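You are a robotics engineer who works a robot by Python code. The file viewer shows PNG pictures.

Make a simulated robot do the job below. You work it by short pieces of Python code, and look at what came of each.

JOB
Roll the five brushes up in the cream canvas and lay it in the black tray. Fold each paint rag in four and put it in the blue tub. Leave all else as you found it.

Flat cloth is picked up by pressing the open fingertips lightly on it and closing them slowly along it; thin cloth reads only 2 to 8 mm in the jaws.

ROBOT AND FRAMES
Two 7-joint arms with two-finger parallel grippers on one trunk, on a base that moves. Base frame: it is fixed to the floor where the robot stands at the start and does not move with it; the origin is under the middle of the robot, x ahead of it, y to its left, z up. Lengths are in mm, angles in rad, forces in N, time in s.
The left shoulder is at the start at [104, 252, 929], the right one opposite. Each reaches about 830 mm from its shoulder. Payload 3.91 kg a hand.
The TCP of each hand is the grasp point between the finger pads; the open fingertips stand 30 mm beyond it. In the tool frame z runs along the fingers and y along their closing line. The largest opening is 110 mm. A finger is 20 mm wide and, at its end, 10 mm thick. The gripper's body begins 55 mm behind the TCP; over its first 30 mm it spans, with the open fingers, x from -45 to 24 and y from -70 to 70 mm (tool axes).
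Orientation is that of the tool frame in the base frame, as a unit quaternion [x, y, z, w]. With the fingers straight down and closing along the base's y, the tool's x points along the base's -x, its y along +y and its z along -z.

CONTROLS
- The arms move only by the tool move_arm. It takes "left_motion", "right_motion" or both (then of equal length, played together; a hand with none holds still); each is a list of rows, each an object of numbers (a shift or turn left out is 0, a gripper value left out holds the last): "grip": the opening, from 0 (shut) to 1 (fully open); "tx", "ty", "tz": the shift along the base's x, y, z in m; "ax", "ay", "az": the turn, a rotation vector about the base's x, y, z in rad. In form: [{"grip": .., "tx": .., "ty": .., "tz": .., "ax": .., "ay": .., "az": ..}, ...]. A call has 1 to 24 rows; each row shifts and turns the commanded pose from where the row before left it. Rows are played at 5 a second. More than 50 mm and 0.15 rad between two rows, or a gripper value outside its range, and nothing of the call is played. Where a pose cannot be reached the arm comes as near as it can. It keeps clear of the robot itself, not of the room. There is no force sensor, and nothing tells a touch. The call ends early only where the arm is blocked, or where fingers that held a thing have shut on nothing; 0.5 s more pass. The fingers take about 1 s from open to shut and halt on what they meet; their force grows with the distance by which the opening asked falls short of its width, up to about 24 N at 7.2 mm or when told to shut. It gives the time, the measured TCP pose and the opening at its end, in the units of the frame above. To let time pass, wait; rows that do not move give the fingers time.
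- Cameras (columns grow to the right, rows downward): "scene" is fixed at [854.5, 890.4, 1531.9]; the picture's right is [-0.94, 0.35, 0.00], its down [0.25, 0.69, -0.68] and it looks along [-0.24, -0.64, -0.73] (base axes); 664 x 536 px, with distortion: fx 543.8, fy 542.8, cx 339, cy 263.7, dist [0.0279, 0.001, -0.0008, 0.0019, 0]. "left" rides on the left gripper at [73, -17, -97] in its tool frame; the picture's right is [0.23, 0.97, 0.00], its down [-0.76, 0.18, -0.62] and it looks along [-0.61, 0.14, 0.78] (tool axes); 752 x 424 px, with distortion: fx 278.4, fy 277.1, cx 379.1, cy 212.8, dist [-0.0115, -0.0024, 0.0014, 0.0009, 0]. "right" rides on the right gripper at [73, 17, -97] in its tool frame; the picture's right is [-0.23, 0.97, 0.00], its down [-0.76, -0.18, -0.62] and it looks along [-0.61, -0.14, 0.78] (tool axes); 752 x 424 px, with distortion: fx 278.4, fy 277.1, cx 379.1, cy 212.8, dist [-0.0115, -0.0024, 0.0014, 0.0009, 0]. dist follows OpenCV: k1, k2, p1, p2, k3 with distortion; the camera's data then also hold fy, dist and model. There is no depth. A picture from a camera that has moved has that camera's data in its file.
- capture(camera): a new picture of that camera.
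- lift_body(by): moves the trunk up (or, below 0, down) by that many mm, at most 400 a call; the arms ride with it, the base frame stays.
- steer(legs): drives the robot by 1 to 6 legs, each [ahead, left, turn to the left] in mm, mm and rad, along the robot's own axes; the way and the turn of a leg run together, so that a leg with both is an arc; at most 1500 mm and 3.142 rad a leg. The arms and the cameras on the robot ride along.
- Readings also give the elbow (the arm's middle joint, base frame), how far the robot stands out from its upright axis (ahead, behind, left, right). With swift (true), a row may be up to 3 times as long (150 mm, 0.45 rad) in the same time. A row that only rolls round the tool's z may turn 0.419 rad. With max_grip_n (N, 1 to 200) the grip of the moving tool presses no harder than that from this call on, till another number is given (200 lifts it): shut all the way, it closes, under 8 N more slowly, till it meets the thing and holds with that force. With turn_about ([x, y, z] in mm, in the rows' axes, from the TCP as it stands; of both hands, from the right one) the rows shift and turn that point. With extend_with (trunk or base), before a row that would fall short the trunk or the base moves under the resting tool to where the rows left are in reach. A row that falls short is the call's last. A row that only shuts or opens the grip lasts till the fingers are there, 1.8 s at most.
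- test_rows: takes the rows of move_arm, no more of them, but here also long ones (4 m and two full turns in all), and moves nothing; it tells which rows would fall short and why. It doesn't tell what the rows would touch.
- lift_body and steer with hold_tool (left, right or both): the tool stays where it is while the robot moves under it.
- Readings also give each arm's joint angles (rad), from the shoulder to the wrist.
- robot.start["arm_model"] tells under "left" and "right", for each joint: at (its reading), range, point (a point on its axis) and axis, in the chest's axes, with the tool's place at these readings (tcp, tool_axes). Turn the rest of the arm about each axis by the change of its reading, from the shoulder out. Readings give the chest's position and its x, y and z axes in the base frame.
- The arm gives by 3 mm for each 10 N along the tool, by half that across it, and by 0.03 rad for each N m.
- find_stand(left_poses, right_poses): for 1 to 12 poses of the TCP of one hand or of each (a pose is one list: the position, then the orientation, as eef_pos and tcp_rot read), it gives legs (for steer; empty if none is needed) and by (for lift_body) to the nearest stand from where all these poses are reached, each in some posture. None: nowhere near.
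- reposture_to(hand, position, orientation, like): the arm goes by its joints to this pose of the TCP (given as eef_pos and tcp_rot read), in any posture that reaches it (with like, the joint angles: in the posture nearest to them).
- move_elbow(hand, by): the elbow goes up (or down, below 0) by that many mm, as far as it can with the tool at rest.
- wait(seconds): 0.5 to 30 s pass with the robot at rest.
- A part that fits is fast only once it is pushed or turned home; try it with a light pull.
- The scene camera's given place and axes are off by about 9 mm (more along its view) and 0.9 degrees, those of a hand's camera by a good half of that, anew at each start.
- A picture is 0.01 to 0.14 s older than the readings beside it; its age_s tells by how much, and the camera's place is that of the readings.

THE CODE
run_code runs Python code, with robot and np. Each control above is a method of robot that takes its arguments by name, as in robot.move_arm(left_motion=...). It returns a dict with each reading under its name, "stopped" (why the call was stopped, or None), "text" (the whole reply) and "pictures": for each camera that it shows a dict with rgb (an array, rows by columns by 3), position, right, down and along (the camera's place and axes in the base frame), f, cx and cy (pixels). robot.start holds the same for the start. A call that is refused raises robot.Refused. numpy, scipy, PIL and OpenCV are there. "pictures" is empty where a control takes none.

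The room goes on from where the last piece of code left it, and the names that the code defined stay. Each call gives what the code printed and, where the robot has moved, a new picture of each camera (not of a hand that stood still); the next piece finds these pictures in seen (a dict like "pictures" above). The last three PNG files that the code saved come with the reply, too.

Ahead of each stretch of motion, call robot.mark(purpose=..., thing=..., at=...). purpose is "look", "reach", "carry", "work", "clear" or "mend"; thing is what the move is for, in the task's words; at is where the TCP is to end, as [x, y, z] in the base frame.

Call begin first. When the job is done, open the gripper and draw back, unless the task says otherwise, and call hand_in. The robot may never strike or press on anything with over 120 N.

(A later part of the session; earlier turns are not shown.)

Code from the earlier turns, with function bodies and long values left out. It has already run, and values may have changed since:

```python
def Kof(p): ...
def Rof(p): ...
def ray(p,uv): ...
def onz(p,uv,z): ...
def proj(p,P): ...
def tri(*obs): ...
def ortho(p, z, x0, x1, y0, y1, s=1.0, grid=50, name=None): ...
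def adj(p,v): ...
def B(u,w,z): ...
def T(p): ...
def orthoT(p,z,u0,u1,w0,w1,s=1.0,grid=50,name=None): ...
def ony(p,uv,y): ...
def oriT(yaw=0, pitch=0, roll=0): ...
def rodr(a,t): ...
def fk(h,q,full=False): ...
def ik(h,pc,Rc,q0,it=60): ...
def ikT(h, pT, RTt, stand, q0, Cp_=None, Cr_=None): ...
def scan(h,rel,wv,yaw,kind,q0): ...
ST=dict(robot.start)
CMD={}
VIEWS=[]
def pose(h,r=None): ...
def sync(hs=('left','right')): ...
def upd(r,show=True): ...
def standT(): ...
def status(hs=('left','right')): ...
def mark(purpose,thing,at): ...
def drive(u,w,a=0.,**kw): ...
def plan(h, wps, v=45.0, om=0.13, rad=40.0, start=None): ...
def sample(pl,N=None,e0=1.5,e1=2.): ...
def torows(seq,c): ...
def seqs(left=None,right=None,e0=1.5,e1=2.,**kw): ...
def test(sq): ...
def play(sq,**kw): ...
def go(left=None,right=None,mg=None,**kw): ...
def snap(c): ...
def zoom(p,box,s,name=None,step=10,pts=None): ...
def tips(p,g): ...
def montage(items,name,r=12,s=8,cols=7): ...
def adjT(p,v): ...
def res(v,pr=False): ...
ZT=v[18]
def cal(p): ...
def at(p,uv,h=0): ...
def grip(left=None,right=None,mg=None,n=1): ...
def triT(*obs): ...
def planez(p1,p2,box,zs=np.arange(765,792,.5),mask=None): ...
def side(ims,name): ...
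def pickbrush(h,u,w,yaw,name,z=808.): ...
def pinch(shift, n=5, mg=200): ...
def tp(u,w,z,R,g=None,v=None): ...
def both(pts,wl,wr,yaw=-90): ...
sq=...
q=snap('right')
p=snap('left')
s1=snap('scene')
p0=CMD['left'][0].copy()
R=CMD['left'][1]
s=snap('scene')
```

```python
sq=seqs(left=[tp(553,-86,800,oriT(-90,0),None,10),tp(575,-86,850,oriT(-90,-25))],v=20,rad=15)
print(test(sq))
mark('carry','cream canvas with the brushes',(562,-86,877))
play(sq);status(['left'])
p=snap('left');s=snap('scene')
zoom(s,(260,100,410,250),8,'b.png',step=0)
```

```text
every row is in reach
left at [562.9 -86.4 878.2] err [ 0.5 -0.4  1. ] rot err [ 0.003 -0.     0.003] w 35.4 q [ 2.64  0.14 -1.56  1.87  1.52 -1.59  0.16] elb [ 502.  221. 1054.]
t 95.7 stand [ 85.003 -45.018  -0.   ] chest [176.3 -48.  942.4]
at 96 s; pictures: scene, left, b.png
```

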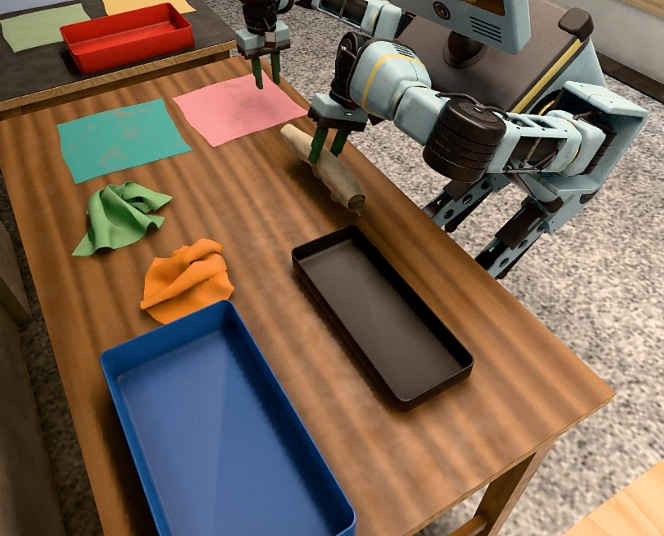

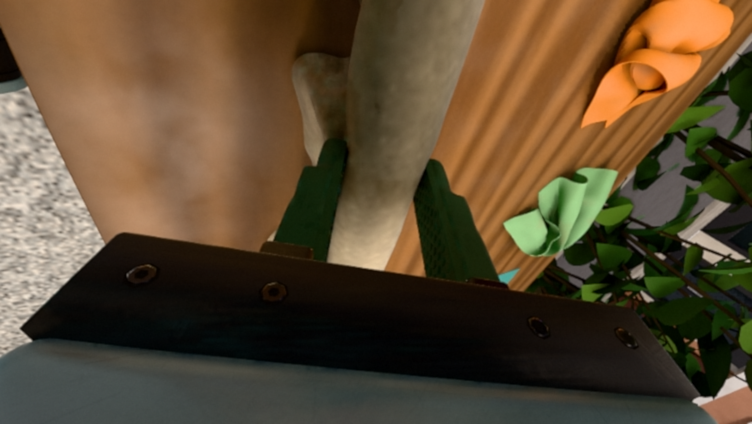

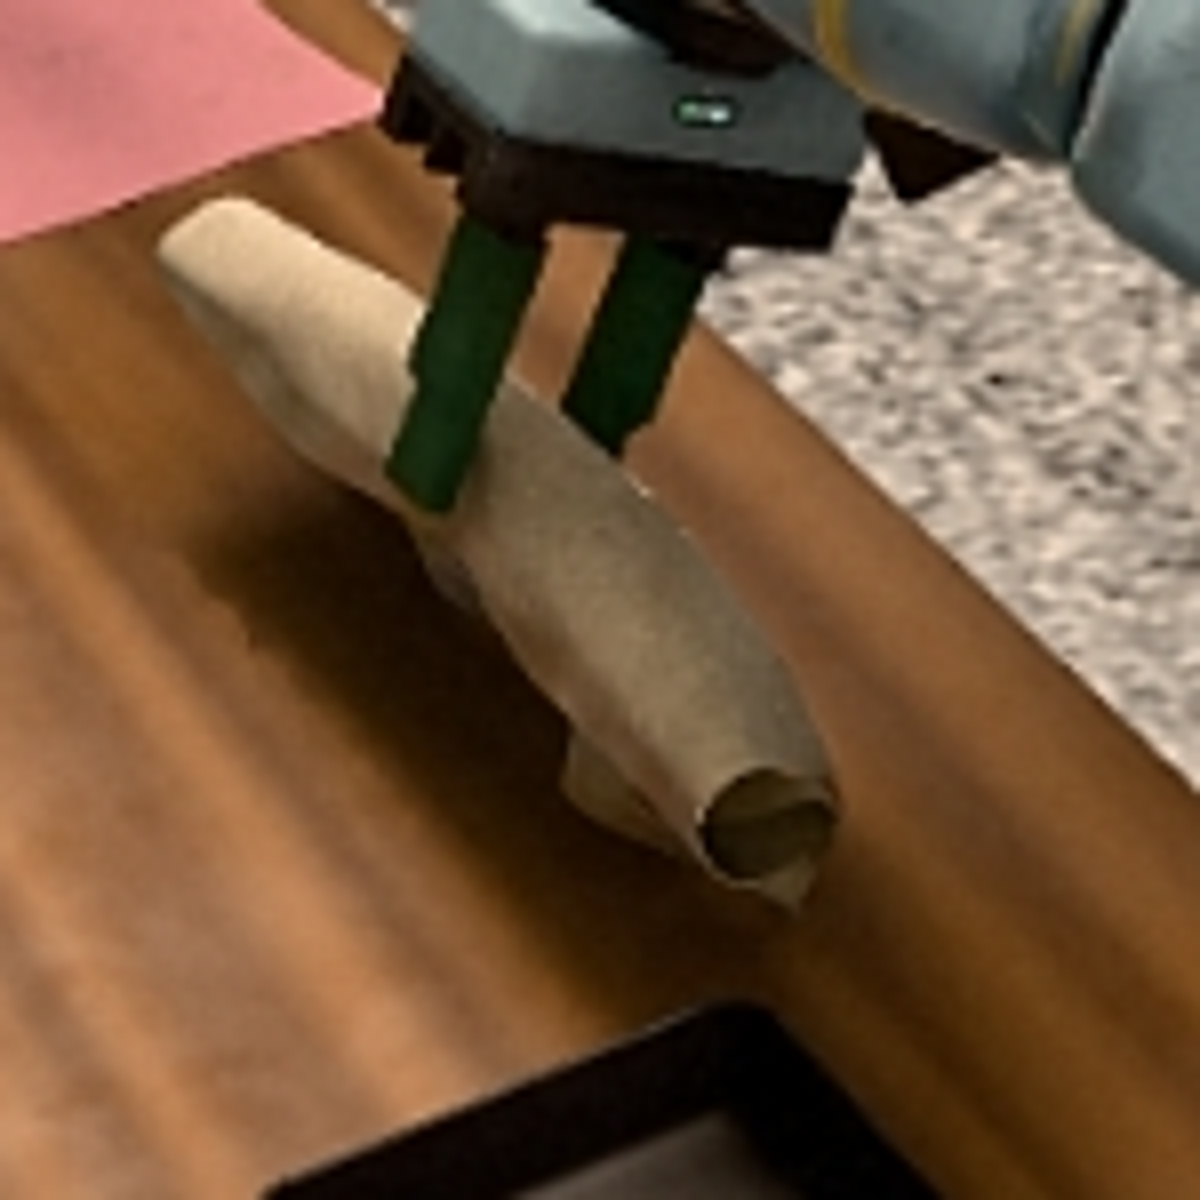

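```python
for i,pp in enumerate(VIEWS): print(i,pp['cam'][0],T(pp['position']).round().tolist() if pp['cam']!='scene' else '',end='; ')
a=orthoT(cal(s),ZT+40,540,1150,0,620,1.25,50);b=orthoT(cal(s),ZT+80,540,1150,0,620,1.25,50);side([a,b],'a.png')
a=orthoT(cal(VIEWS[4]),ZT+40,540,760,20,480,1.7,20);b=orthoT(cal(s),ZT+40,540,760,20,480,1.7,20);side([a,b],'b.png')
```

```text
0 s ; 1 l [396.0, 320.0, 1034.0]; 2 r [282.0, -76.0, 1063.0]; 3 s ; 4 l [419.0, 340.0, 1034.0]; 5 r [379.0, -70.0, 1063.0]; 6 s ; 7 l [524.0, 94.0, 955.0]; 8 r [510.0, -269.0, 957.0]; 9 s ; 10 l [533.0, 93.0, 907.0]; 11 r [506.0, -256.0, 908.0]; 12 l [483.0, 158.0, 905.0]; 13 s ; 14 l [582.0, -160.0, 919.0]; 15 s ; 16 l [533.0, 366.0, 932.0]; 17 s ; 18 l [569.0, -159.0, 923.0]; 19 l [576.0, 455.0, 932.0]; 20 s ; 21 l [540.0, -14.0, 927.0]; 22 l [754.0, 427.0, 932.0]; 23 s ; 24 l [527.0, -14.0, 935.0]; 25 l [471.0, 91.0, 927.0]; 26 r [498.0, -118.0, 928.0]; 27 s ; 28 l [486.0, 92.0, 905.0]; 29 r [514.0, -118.0, 906.0]; 30 s ; 31 l [475.0, 91.0, 906.0]; 32 l [487.0, 91.0, 906.0]; 33 l [533.0, 91.0, 936.0]; 34 r [564.0, -117.0, 930.0]; 35 s ; 36 l [649.0, 91.0, 898.0]; 37 r [670.0, -118.0, 871.0]; 38 s ; 39 l [664.0, 91.0, 895.0]; 40 r [687.0, -118.0, 869.0]; 41 s ; 42 l [679.0, 92.0, 973.0]; 43 r [710.0, -118.0, 960.0]; 44 s ; 45 l [689.0, 91.0, 920.0]; 46 r [723.0, -116.0, 921.0]; 47 s ; 48 l [674.0, 91.0, 904.0]; 49 r [710.0, -116.0, 905.0]; 50 s ; 51 l [516.0, 91.0, 997.0]; 52 r [547.0, -116.0, 1009.0]; 53 s ; 54 l [448.0, 91.0, 904.0]; 55 r [482.0, -116.0, 916.0]; 56 s ; 57 l [543.0, -14.0, 978.0]; 58 r [557.0, -327.0, 988.0]; 59 s ; 60 l [545.0, -14.0, 909.0]; 61 s ; 62 l [537.0, -14.0, 910.0]; 63 s ; 64 l [506.0, -14.0, 959.0]; 65 s ;
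at 96 s; pictures: a.png, b.png
```

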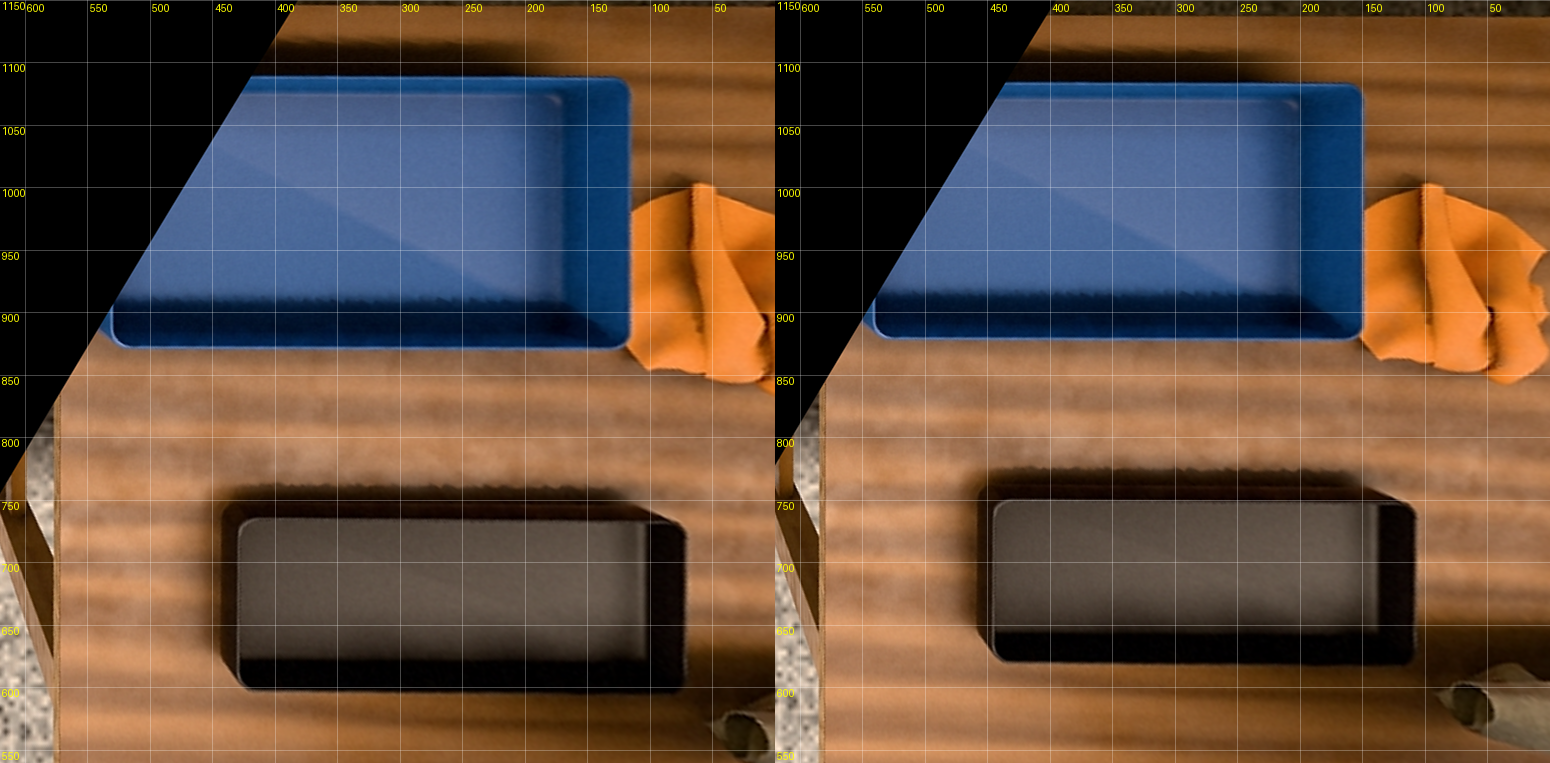

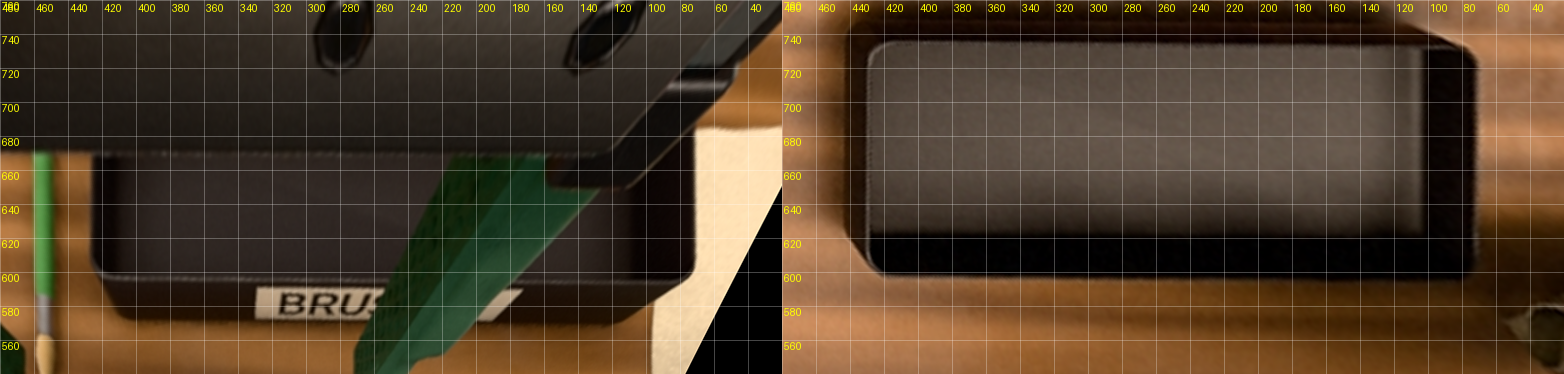

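```python
sq=seqs(left=[tp(600,-40,872,oriT(-90,-25)),tp(703,240,868,oriT(-90,-25)),tp(703,250,828,oriT(-90,-25),None,15)],v=35,rad=40)
print(test(sq))
mark('carry','cream canvas with the brushes',(655,250,817))
play(sq);status(['left'])
p=snap('left');s=snap('scene')
zoom(s,(280,200,490,420),5,'b.png',step=0)
```

```text
every row is in reach
STOPPED: stopped in row 5 (left hand): the held thing left the tool; the commanded pose is now the measured one 
 time_s: 101.0
left_eef_pos: [596.7, 138.1, 899.5]
left_tcp_rot: [0.622, 0.752, 0.165, 0.14]
left_gripper_width: 14.0
left_joint angles: [2.637, 0.475, -1.548, 1.951, 1.52, -1.583, -0.091]
left_elbow: [411.1, 412.2, 1043.9]
right_eef_pos: [605.2, -292.9, 890.9]
right_tcp_rot: [0.637, 0.771, 0.002, 0.002]
right_gripper_width: 33.2
right_joint angles: [2.594, 1.208, -1.477, 2.018, -1.285, 1.874, -0.717]
right_elbow: [433.0, -528.9, 979.1]
left joints allow a turn about the tool's z of: [2.793, -3.142]
trunk travel left (down, up): [-190.0, 325.0]
robot x, y, heading: [91.9, -28.5, 0.187]
stands out: [550.0, 320.0, 440.0, 620.0]
chest position: [182.2, -14.4, 942.2]
chest axes: [[0.7576, 0.1412, -0.6372], [-0.1832, 0.9831, 0.0001], [0.6265, 0.1167, 0.7707]]
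stopped in row 5 (left hand): the held thing left the tool; the commanded pose is now the measured one
Traceback (most recent call last):
  File "code42", line 5, in <module>
    play(sq);status(['left'])
    ~~~~^^^^
  File "code7", line 73, in play
    sync(list(sq));raise RuntimeError('stopped')
                   ^^^^^^^^^^^^^^^^^^^^^^^^^^^^^
RuntimeError: stopped
at 101 s; pictures: scene, left
```

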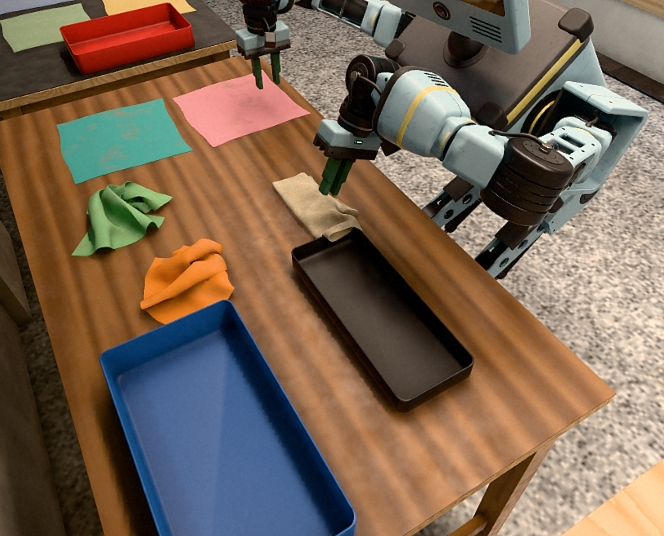

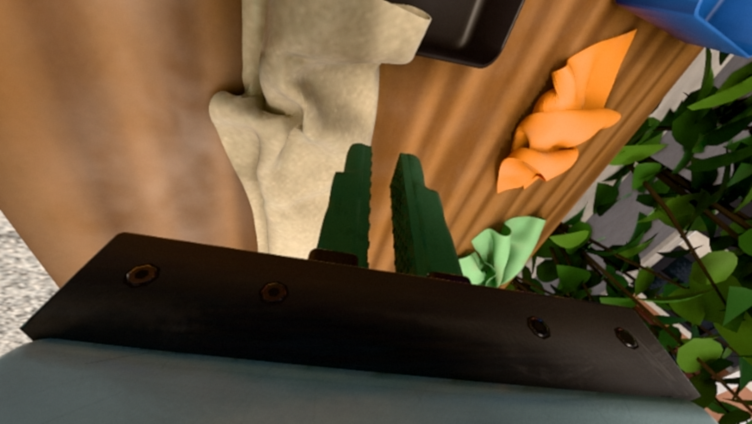

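```python
p=snap('left');s=snap('scene')
zoom(s,(260,150,390,270),10,'b.png',step=0)
zoom(p,(190,0,470,270),4.5,'a.png',step=0)
a=orthoT(cal(p),ZT+12,500,720,-200,140,2.4,20);b=orthoT(cal(s),ZT+12,500,720,-200,140,2.4,20);side([a,b],'c.png')
```

```text
at 101 s; pictures: b.png, a.png, c.png
```

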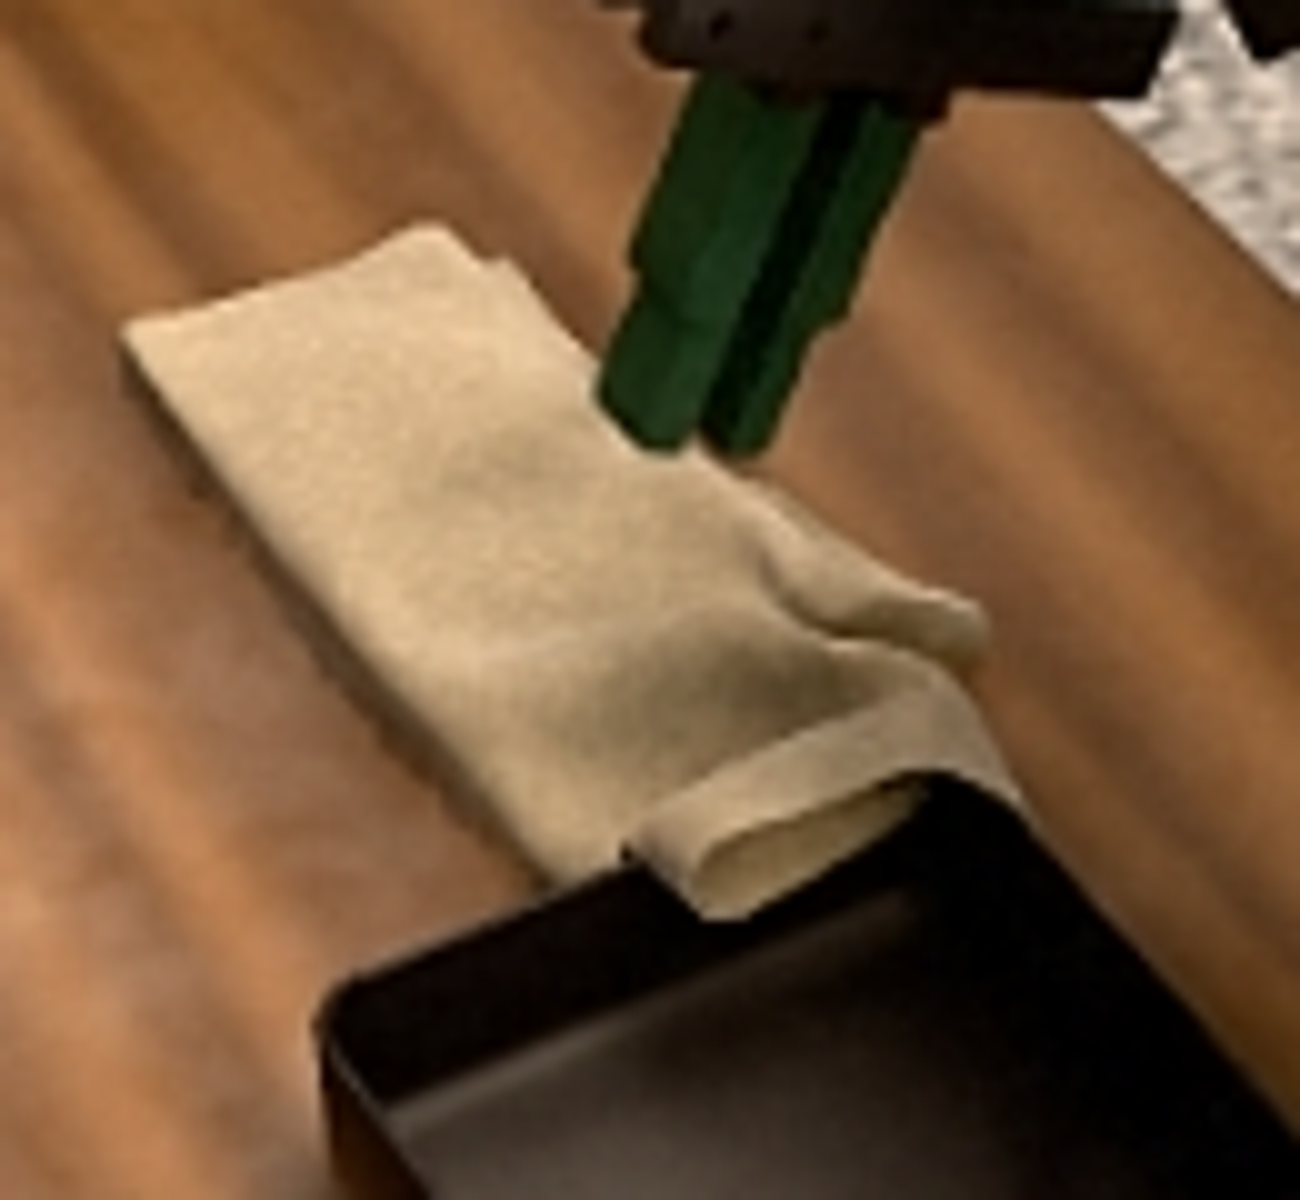

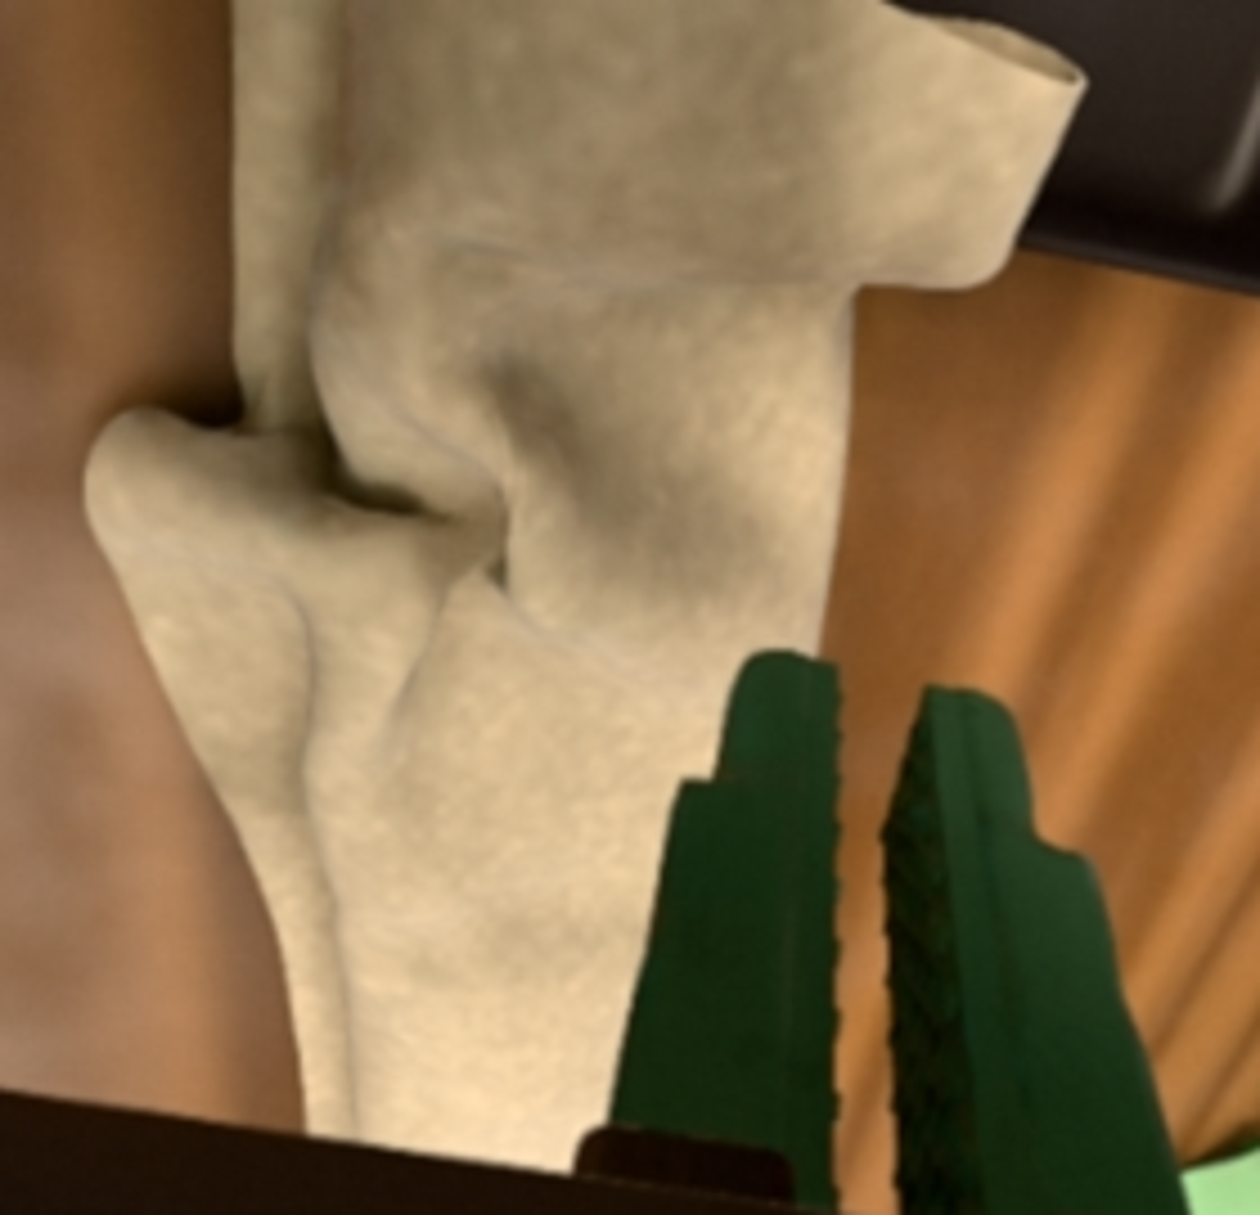

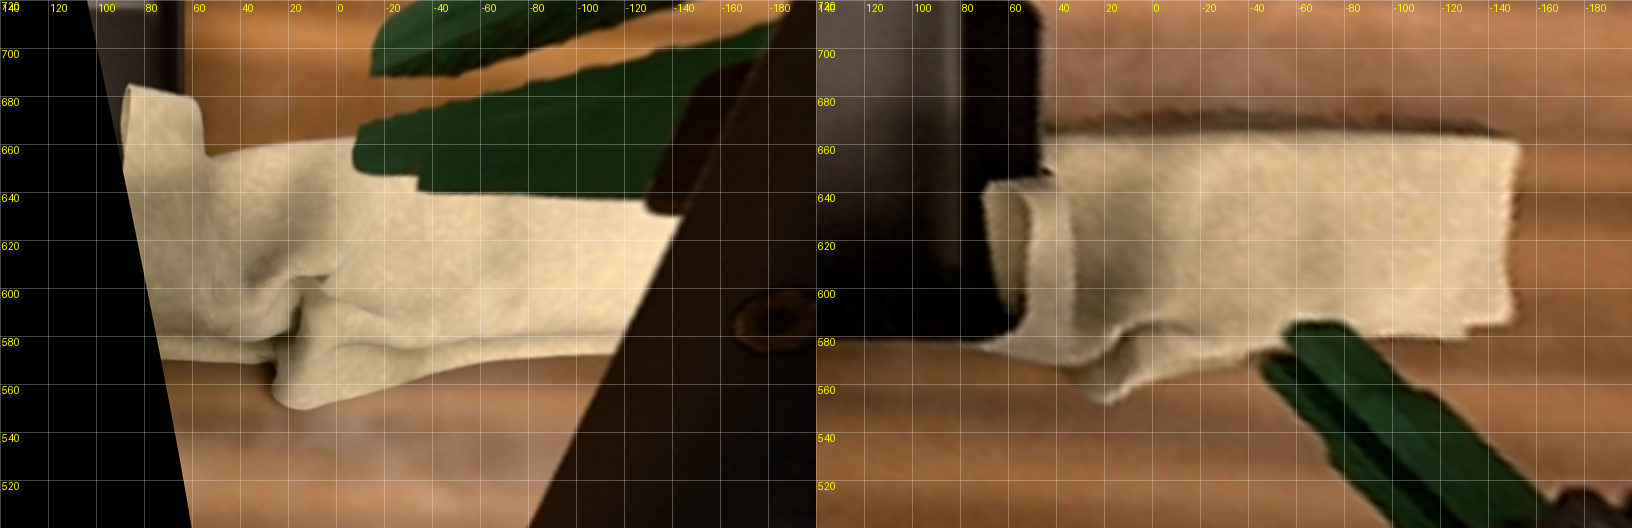

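```python
CMD['left'][2]=14
mark('mend','cream canvas',(620,-136,822))
sq=seqs(left=[((618,-130,865),oriT(-90,-3),36),((620,-136,822),oriT(-90,.6),36,15)],v=35,rad=25)
print(test(sq));play(sq);status(['left'])
p=snap('left');s=snap('scene')
orthoT(cal(p),ZT+10,520,720,-220,-40,5,20,'a.png')
```

```text
every row is in reach
left at [ 620.2 -135.3  821.3] err [ 0.2  0.7 -0.7] rot err [-0.001 -0.003 -0.   ] w 34.7 q [ 2.43 -0.06 -1.55  1.25  1.74 -1.63 -0.25] elb [518. 154. 988.]
t 103.7 stand [ 85.003 -45.018  -0.   ] chest [175.7 -48.  944.5]
at 104 s; pictures: scene, left, a.png
```

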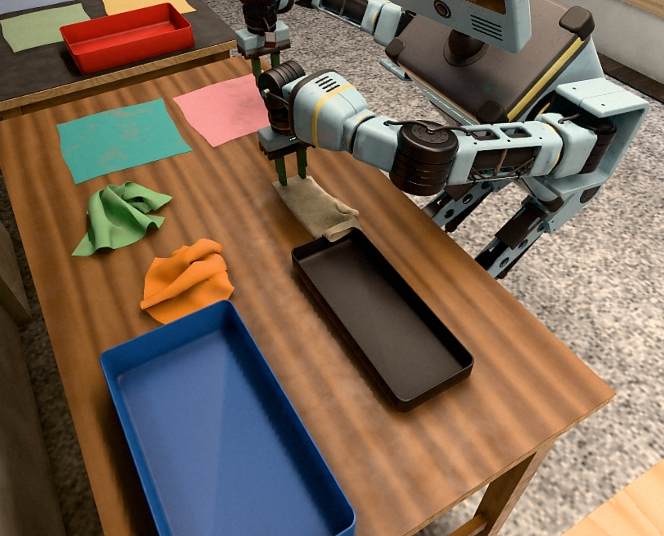

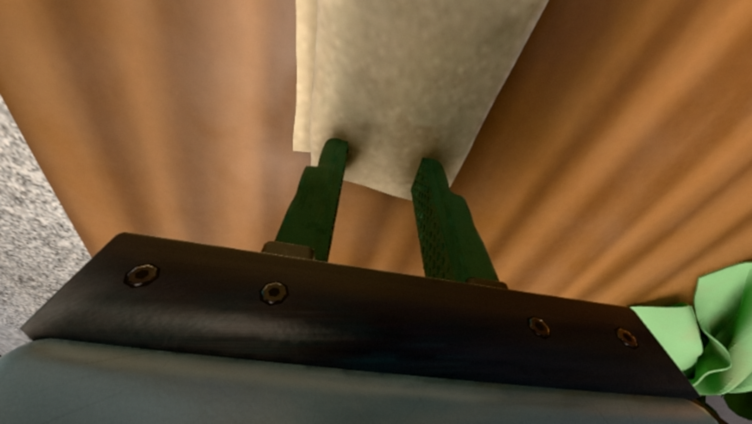

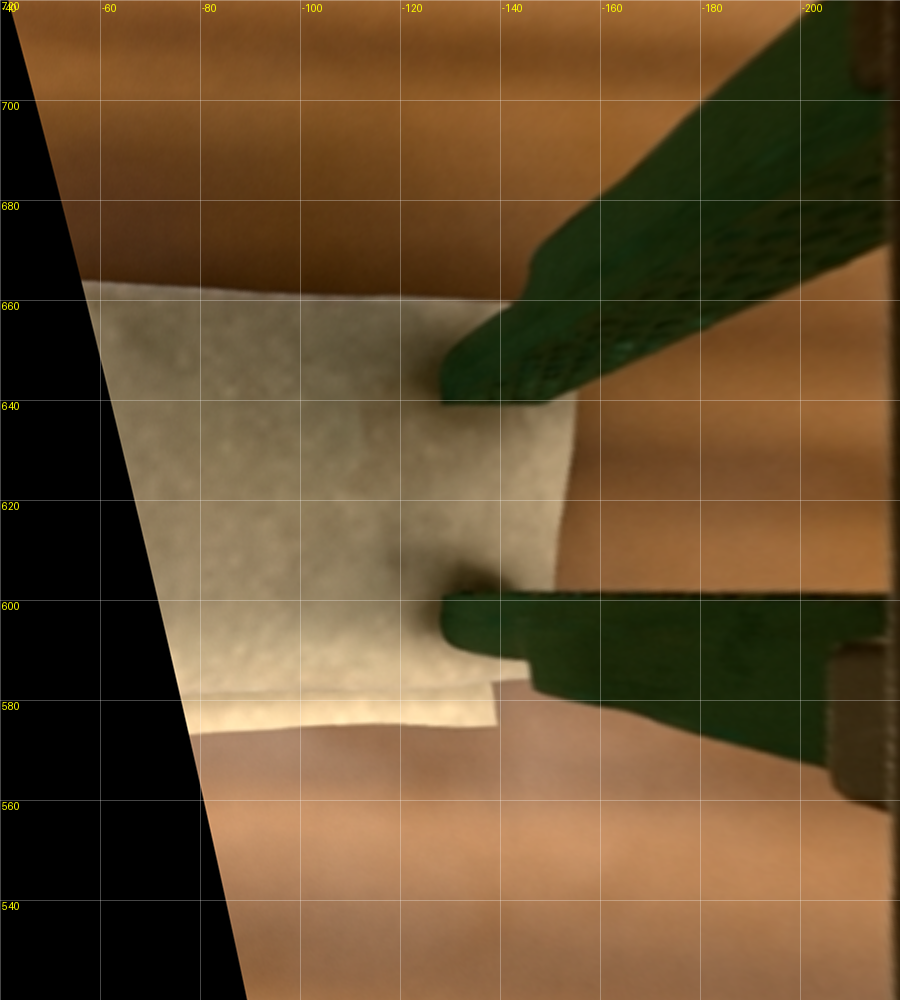

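```python
mark('mend','cream canvas',(612,-222,808))
go(left=[((620,-136,808),None,None,6)]);status(['left'])
sq=seqs(left=[((612,-222,808),)],v=15);print(test(sq));play(sq);status(['left'])
p=snap('left');s=snap('scene')
zoom(s,(250,130,390,260),9,'b.png',step=0)
```

```text
left at [ 618.2 -136.8  815.7] err [-1.8 -0.8  7.7] rot err [-0.006 -0.013 -0.   ] w 36.4 q [ 2.42 -0.05 -1.56  1.27  1.72 -1.62 -0.24] elb [518. 155. 984.]
t 105.3 stand [ 85.003 -45.018  -0.   ] chest [174.6 -47.6 945. ]
left hand would fall short: row 5, 6, 7, 8 (row 5: the arm would meet the robot's body; short by 14.0 mm and 0.0 rad; no clear posture reaches the last pose from here; it does with the base 0.0 mm ahead and -100.0 to the left; it does with the tool turned by [-0.14, -0.209, 0.0] rad about the base axes; with extend_with the robot looks for a place from which the rows are in reach)
left at [ 615.8 -180.   808.3] err [ 3.8 42.   0.3] rot err [ 0.004 -0.002 -0.   ] w 36.5 q [ 2.26 -0.22 -1.33  1.1   1.47 -1.79 -0.26] elb [511. 102. 937.]
t 107.5 stand [ 85.003 -45.018  -0.   ] chest [176.4 -47.9 942.3]
at 108 s; pictures: scene, left, b.png
```

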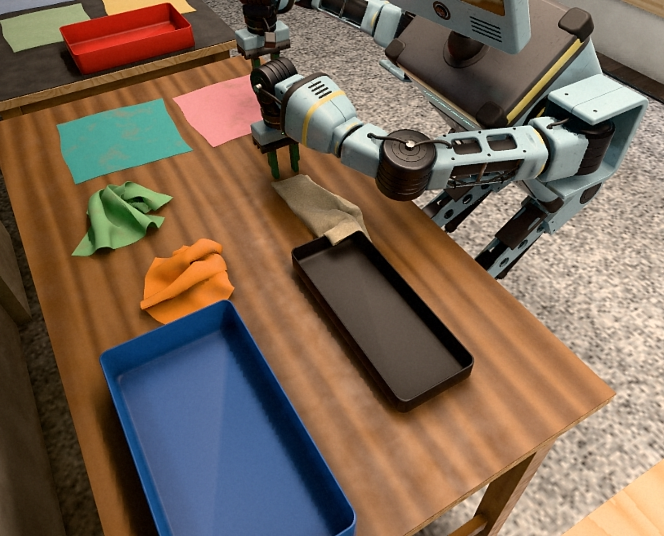

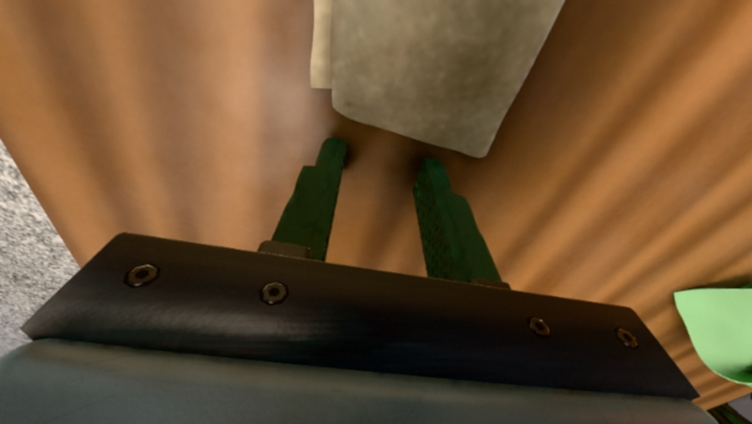

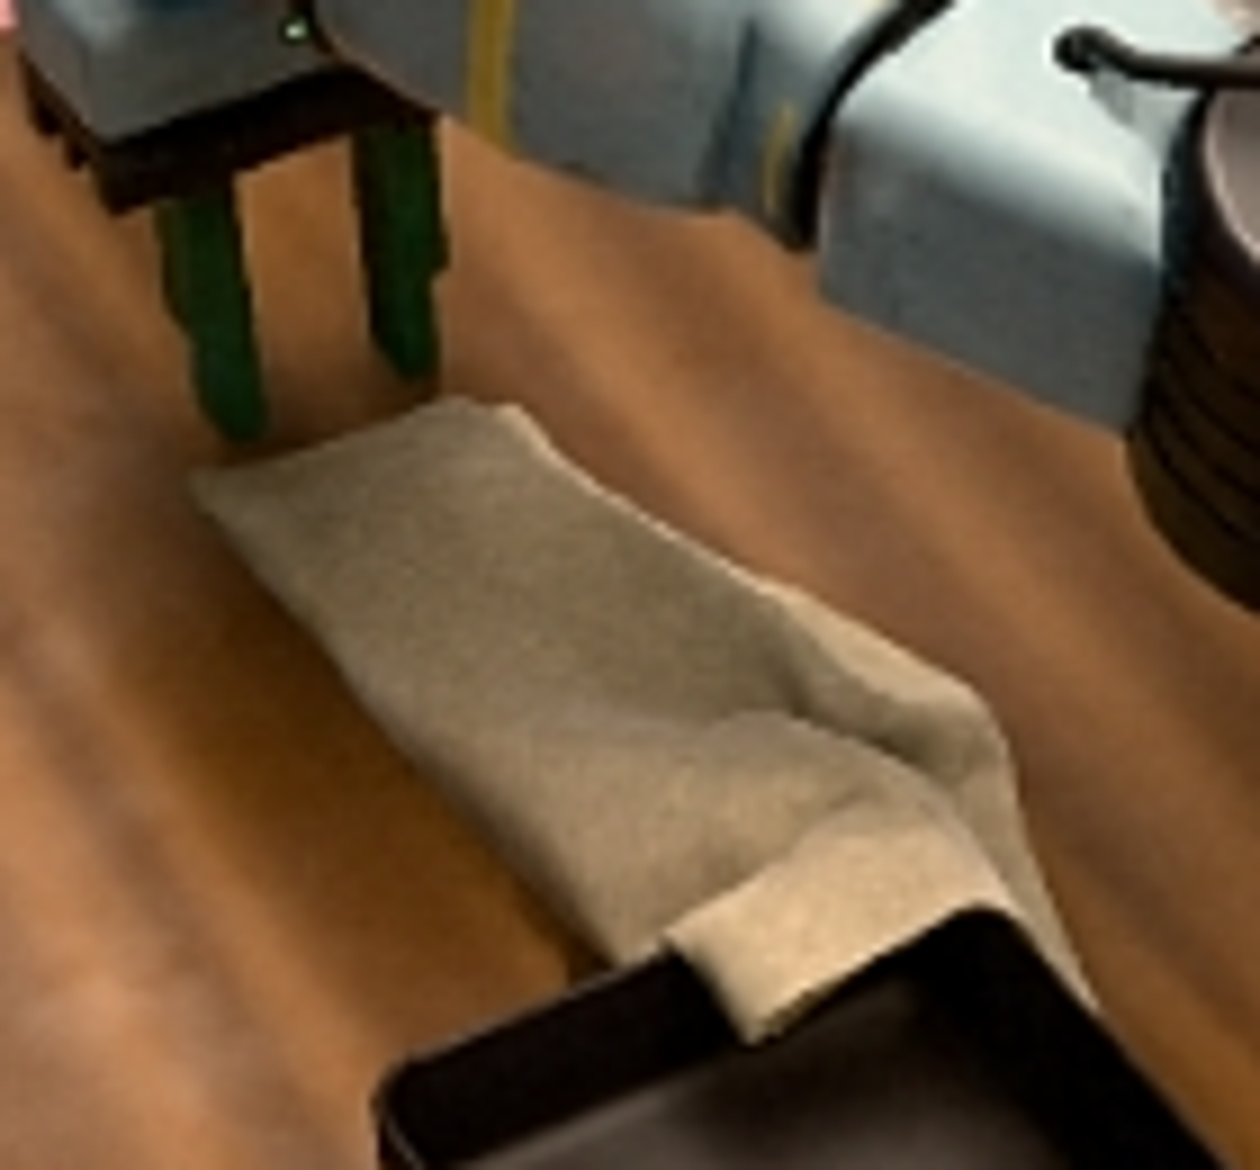

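```python
sync(['left']);CMD['left'][2]=36
def run(sq,**kw):
    t=test(sq)
    if t.strip()!='every row is in reach': print(t);raise RuntimeError('not in reach')
    return play(sq,**kw)
orthoT(cal(p),ZT+8,520,720,-220,-40,4,20,'c.png')
mark('mend','cream canvas',(632,-145,840))
sq=seqs(left=[((610,-172,850),None,36),((560,0,890),None,36),((520,90,890),oriT(-60),36)],right=[((545,-395,890),),((600,-260,880),None,40),((632,-145,865),None,40),((632,-145,835),None,40)],v=30,rad=30)
run(sq);status()
p=snap('left');q=snap('right');s=snap('scene')
a=orthoT(cal(q),ZT+8,520,720,-220,-40,4,20);b=orthoT(cal(p),ZT+5,480,720,-100,160,3.3,20);side([a,b],'a.png')
```

```text
left at [520.2  89.9 889.9] err [ 0.2 -0.1 -0.1] rot err [-0.007  0.    -0.002] w 36.5 q [ 2.57  0.67 -1.43  2.07  1.95 -1.73  0.41] elb [ 458.  387. 1018.]
right at [ 632.  -144.8  836. ] err [-0.   0.2  1. ] rot err [-0.002 -0.007  0.002] w 39.2 q [ 2.48  0.46 -1.57  1.66 -1.38  1.65 -0.36] elb [ 495. -421.  996.]
t 110.8 stand [ 85.003 -45.018  -0.   ] chest [176.4 -47.8 942.2]
at 111 s; pictures: scene, right, left, c.png, a.png
```

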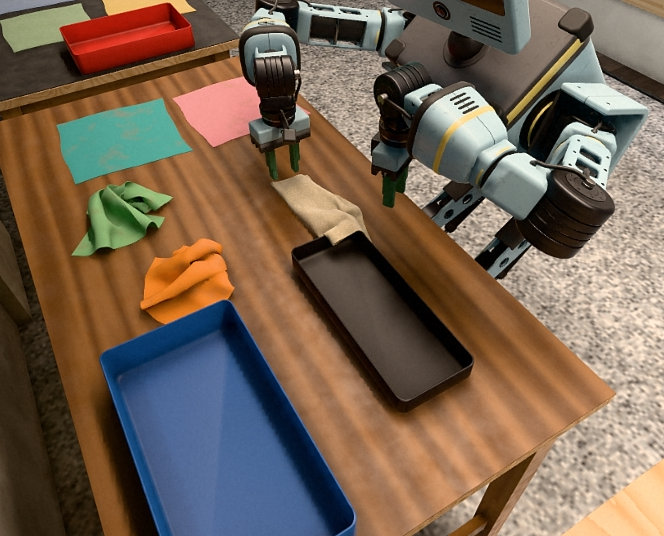

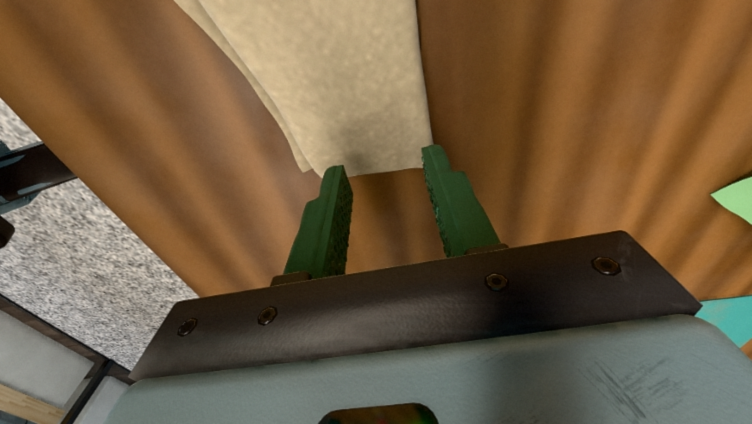

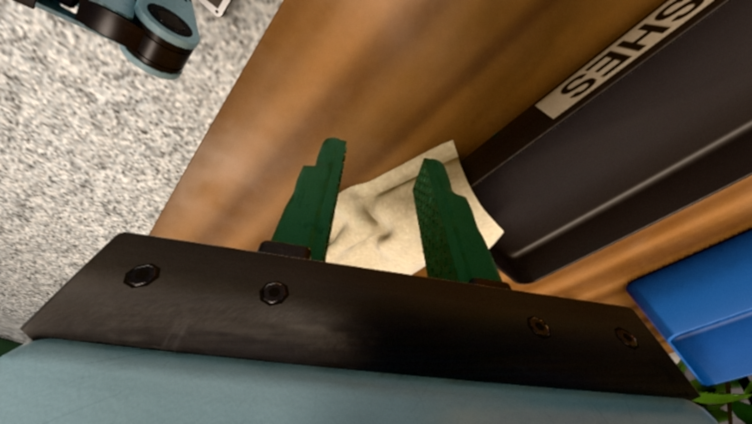

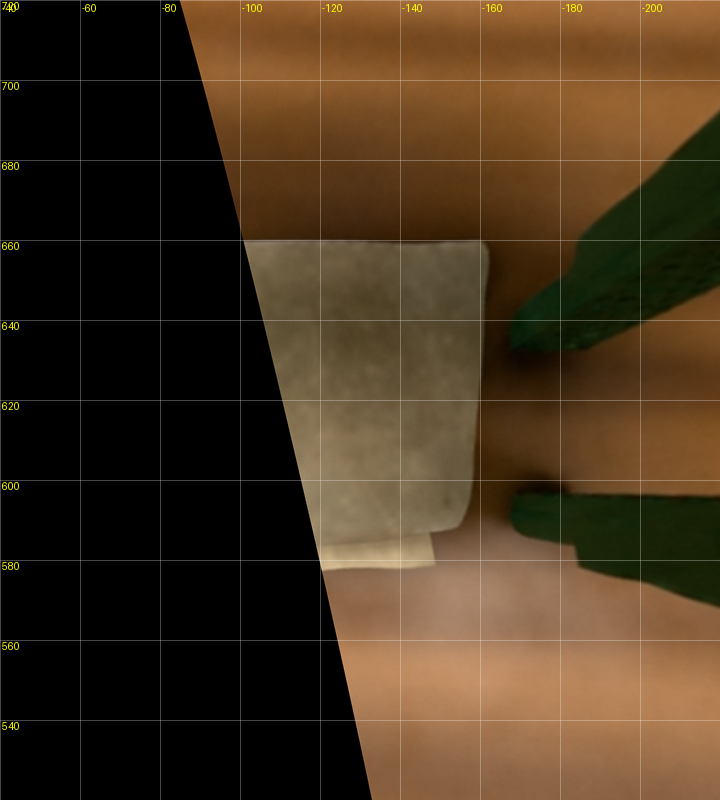

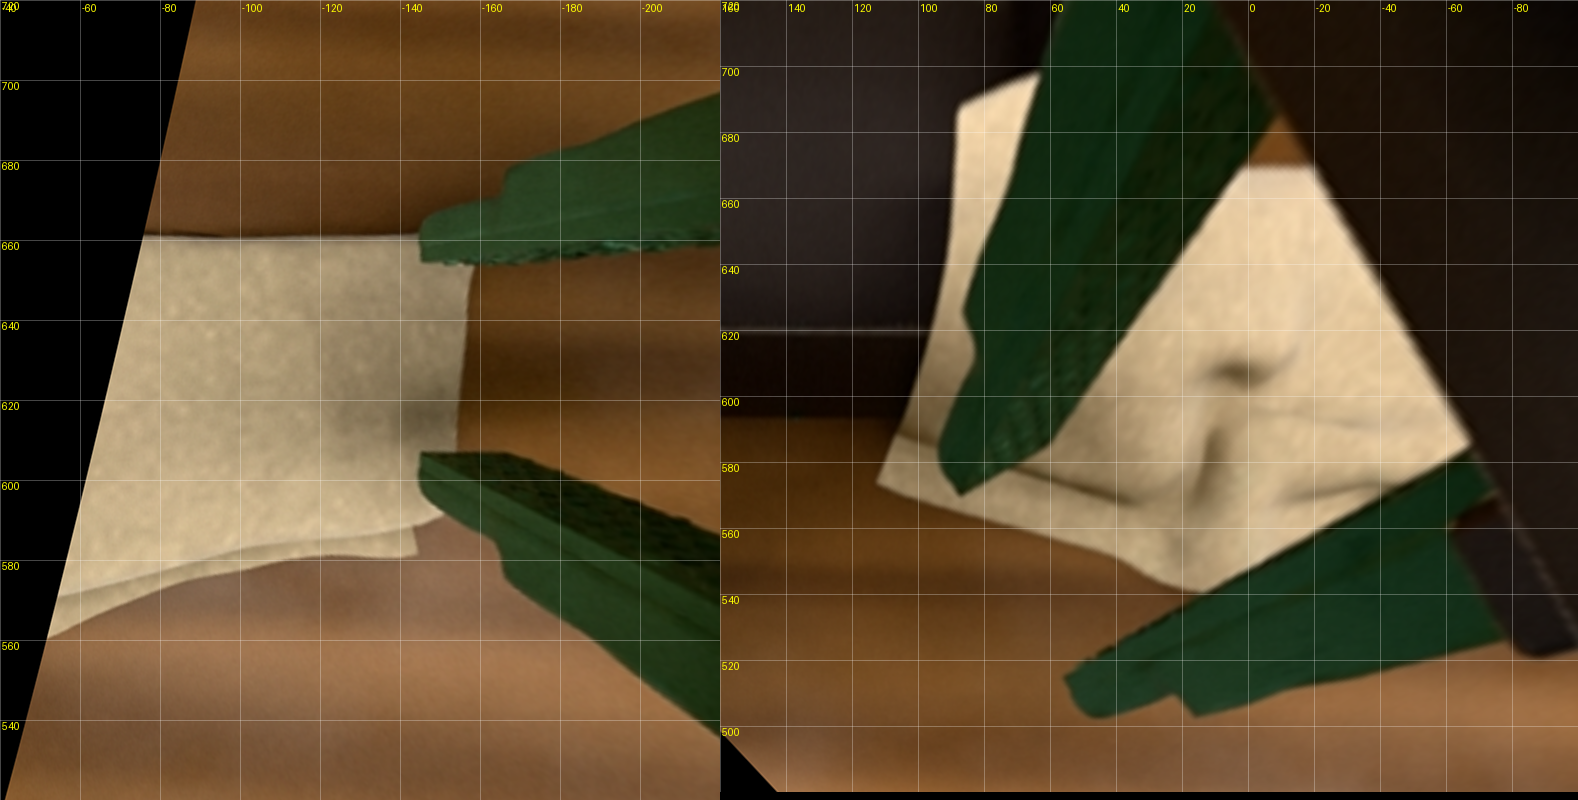

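```python
mark('mend','cream canvas',(632,-143,811))
go(right=[((646,-143,822),None,40),((646,-143,811),None,40,6)],v=12,rad=5);status(['right'])
pinch({'right':(-16,0,0)},n=5);status(['right'])
q=snap('right');zoom(q,(260,40,520,270),4,'a.png',step=0)
assert ST['right_gripper_width']>1
mark('mend','cream canvas',(622,-222,816))
run(seqs(right=[((630,-148,817),),((622,-222,816),)],v=15,rad=5));status(['right'])
p=snap('left');q=snap('right');s=snap('scene')
zoom(s,(250,120,390,260),8,'b.png',step=0)
orthoT(cal(s),ZT+8,480,720,-280,120,3.3,20,'c.png')
```

```text
right at [ 645.9 -142.9  811.9] err [-0.1  0.1  0.9] rot err [-0.002 -0.007  0.002] w 39.2 q [ 2.43  0.44 -1.59  1.62 -1.42  1.62 -0.39] elb [ 501. -414.  983.]
t 112.4 stand [ 85.003 -45.018  -0.   ] chest [176.4 -47.9 942.2]
right at [ 630.1 -142.9  812.2] err [0.1 0.1 1.2] rot err [-0.002 -0.01   0.005] w 1.7 q [ 2.44  0.46 -1.58  1.69 -1.42  1.61 -0.35] elb [ 497. -422.  983.]
t 113.7 stand [ 85.003 -45.018  -0.   ] chest [176.3 -47.9 942.2]
right at [ 622.1 -221.6  817.3] err [0.1 0.4 1.3] rot err [-0.002 -0.007  0.005] w 1.7 q [ 2.44  0.68 -1.56  1.81 -1.42  1.65 -0.44] elb [ 465. -486.  978.]
t 115.7 stand [ 85.003 -45.018  -0.   ] chest [176.4 -47.9 942.2]
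at 116 s; pictures: scene, right, a.png, b.png, c.png
```

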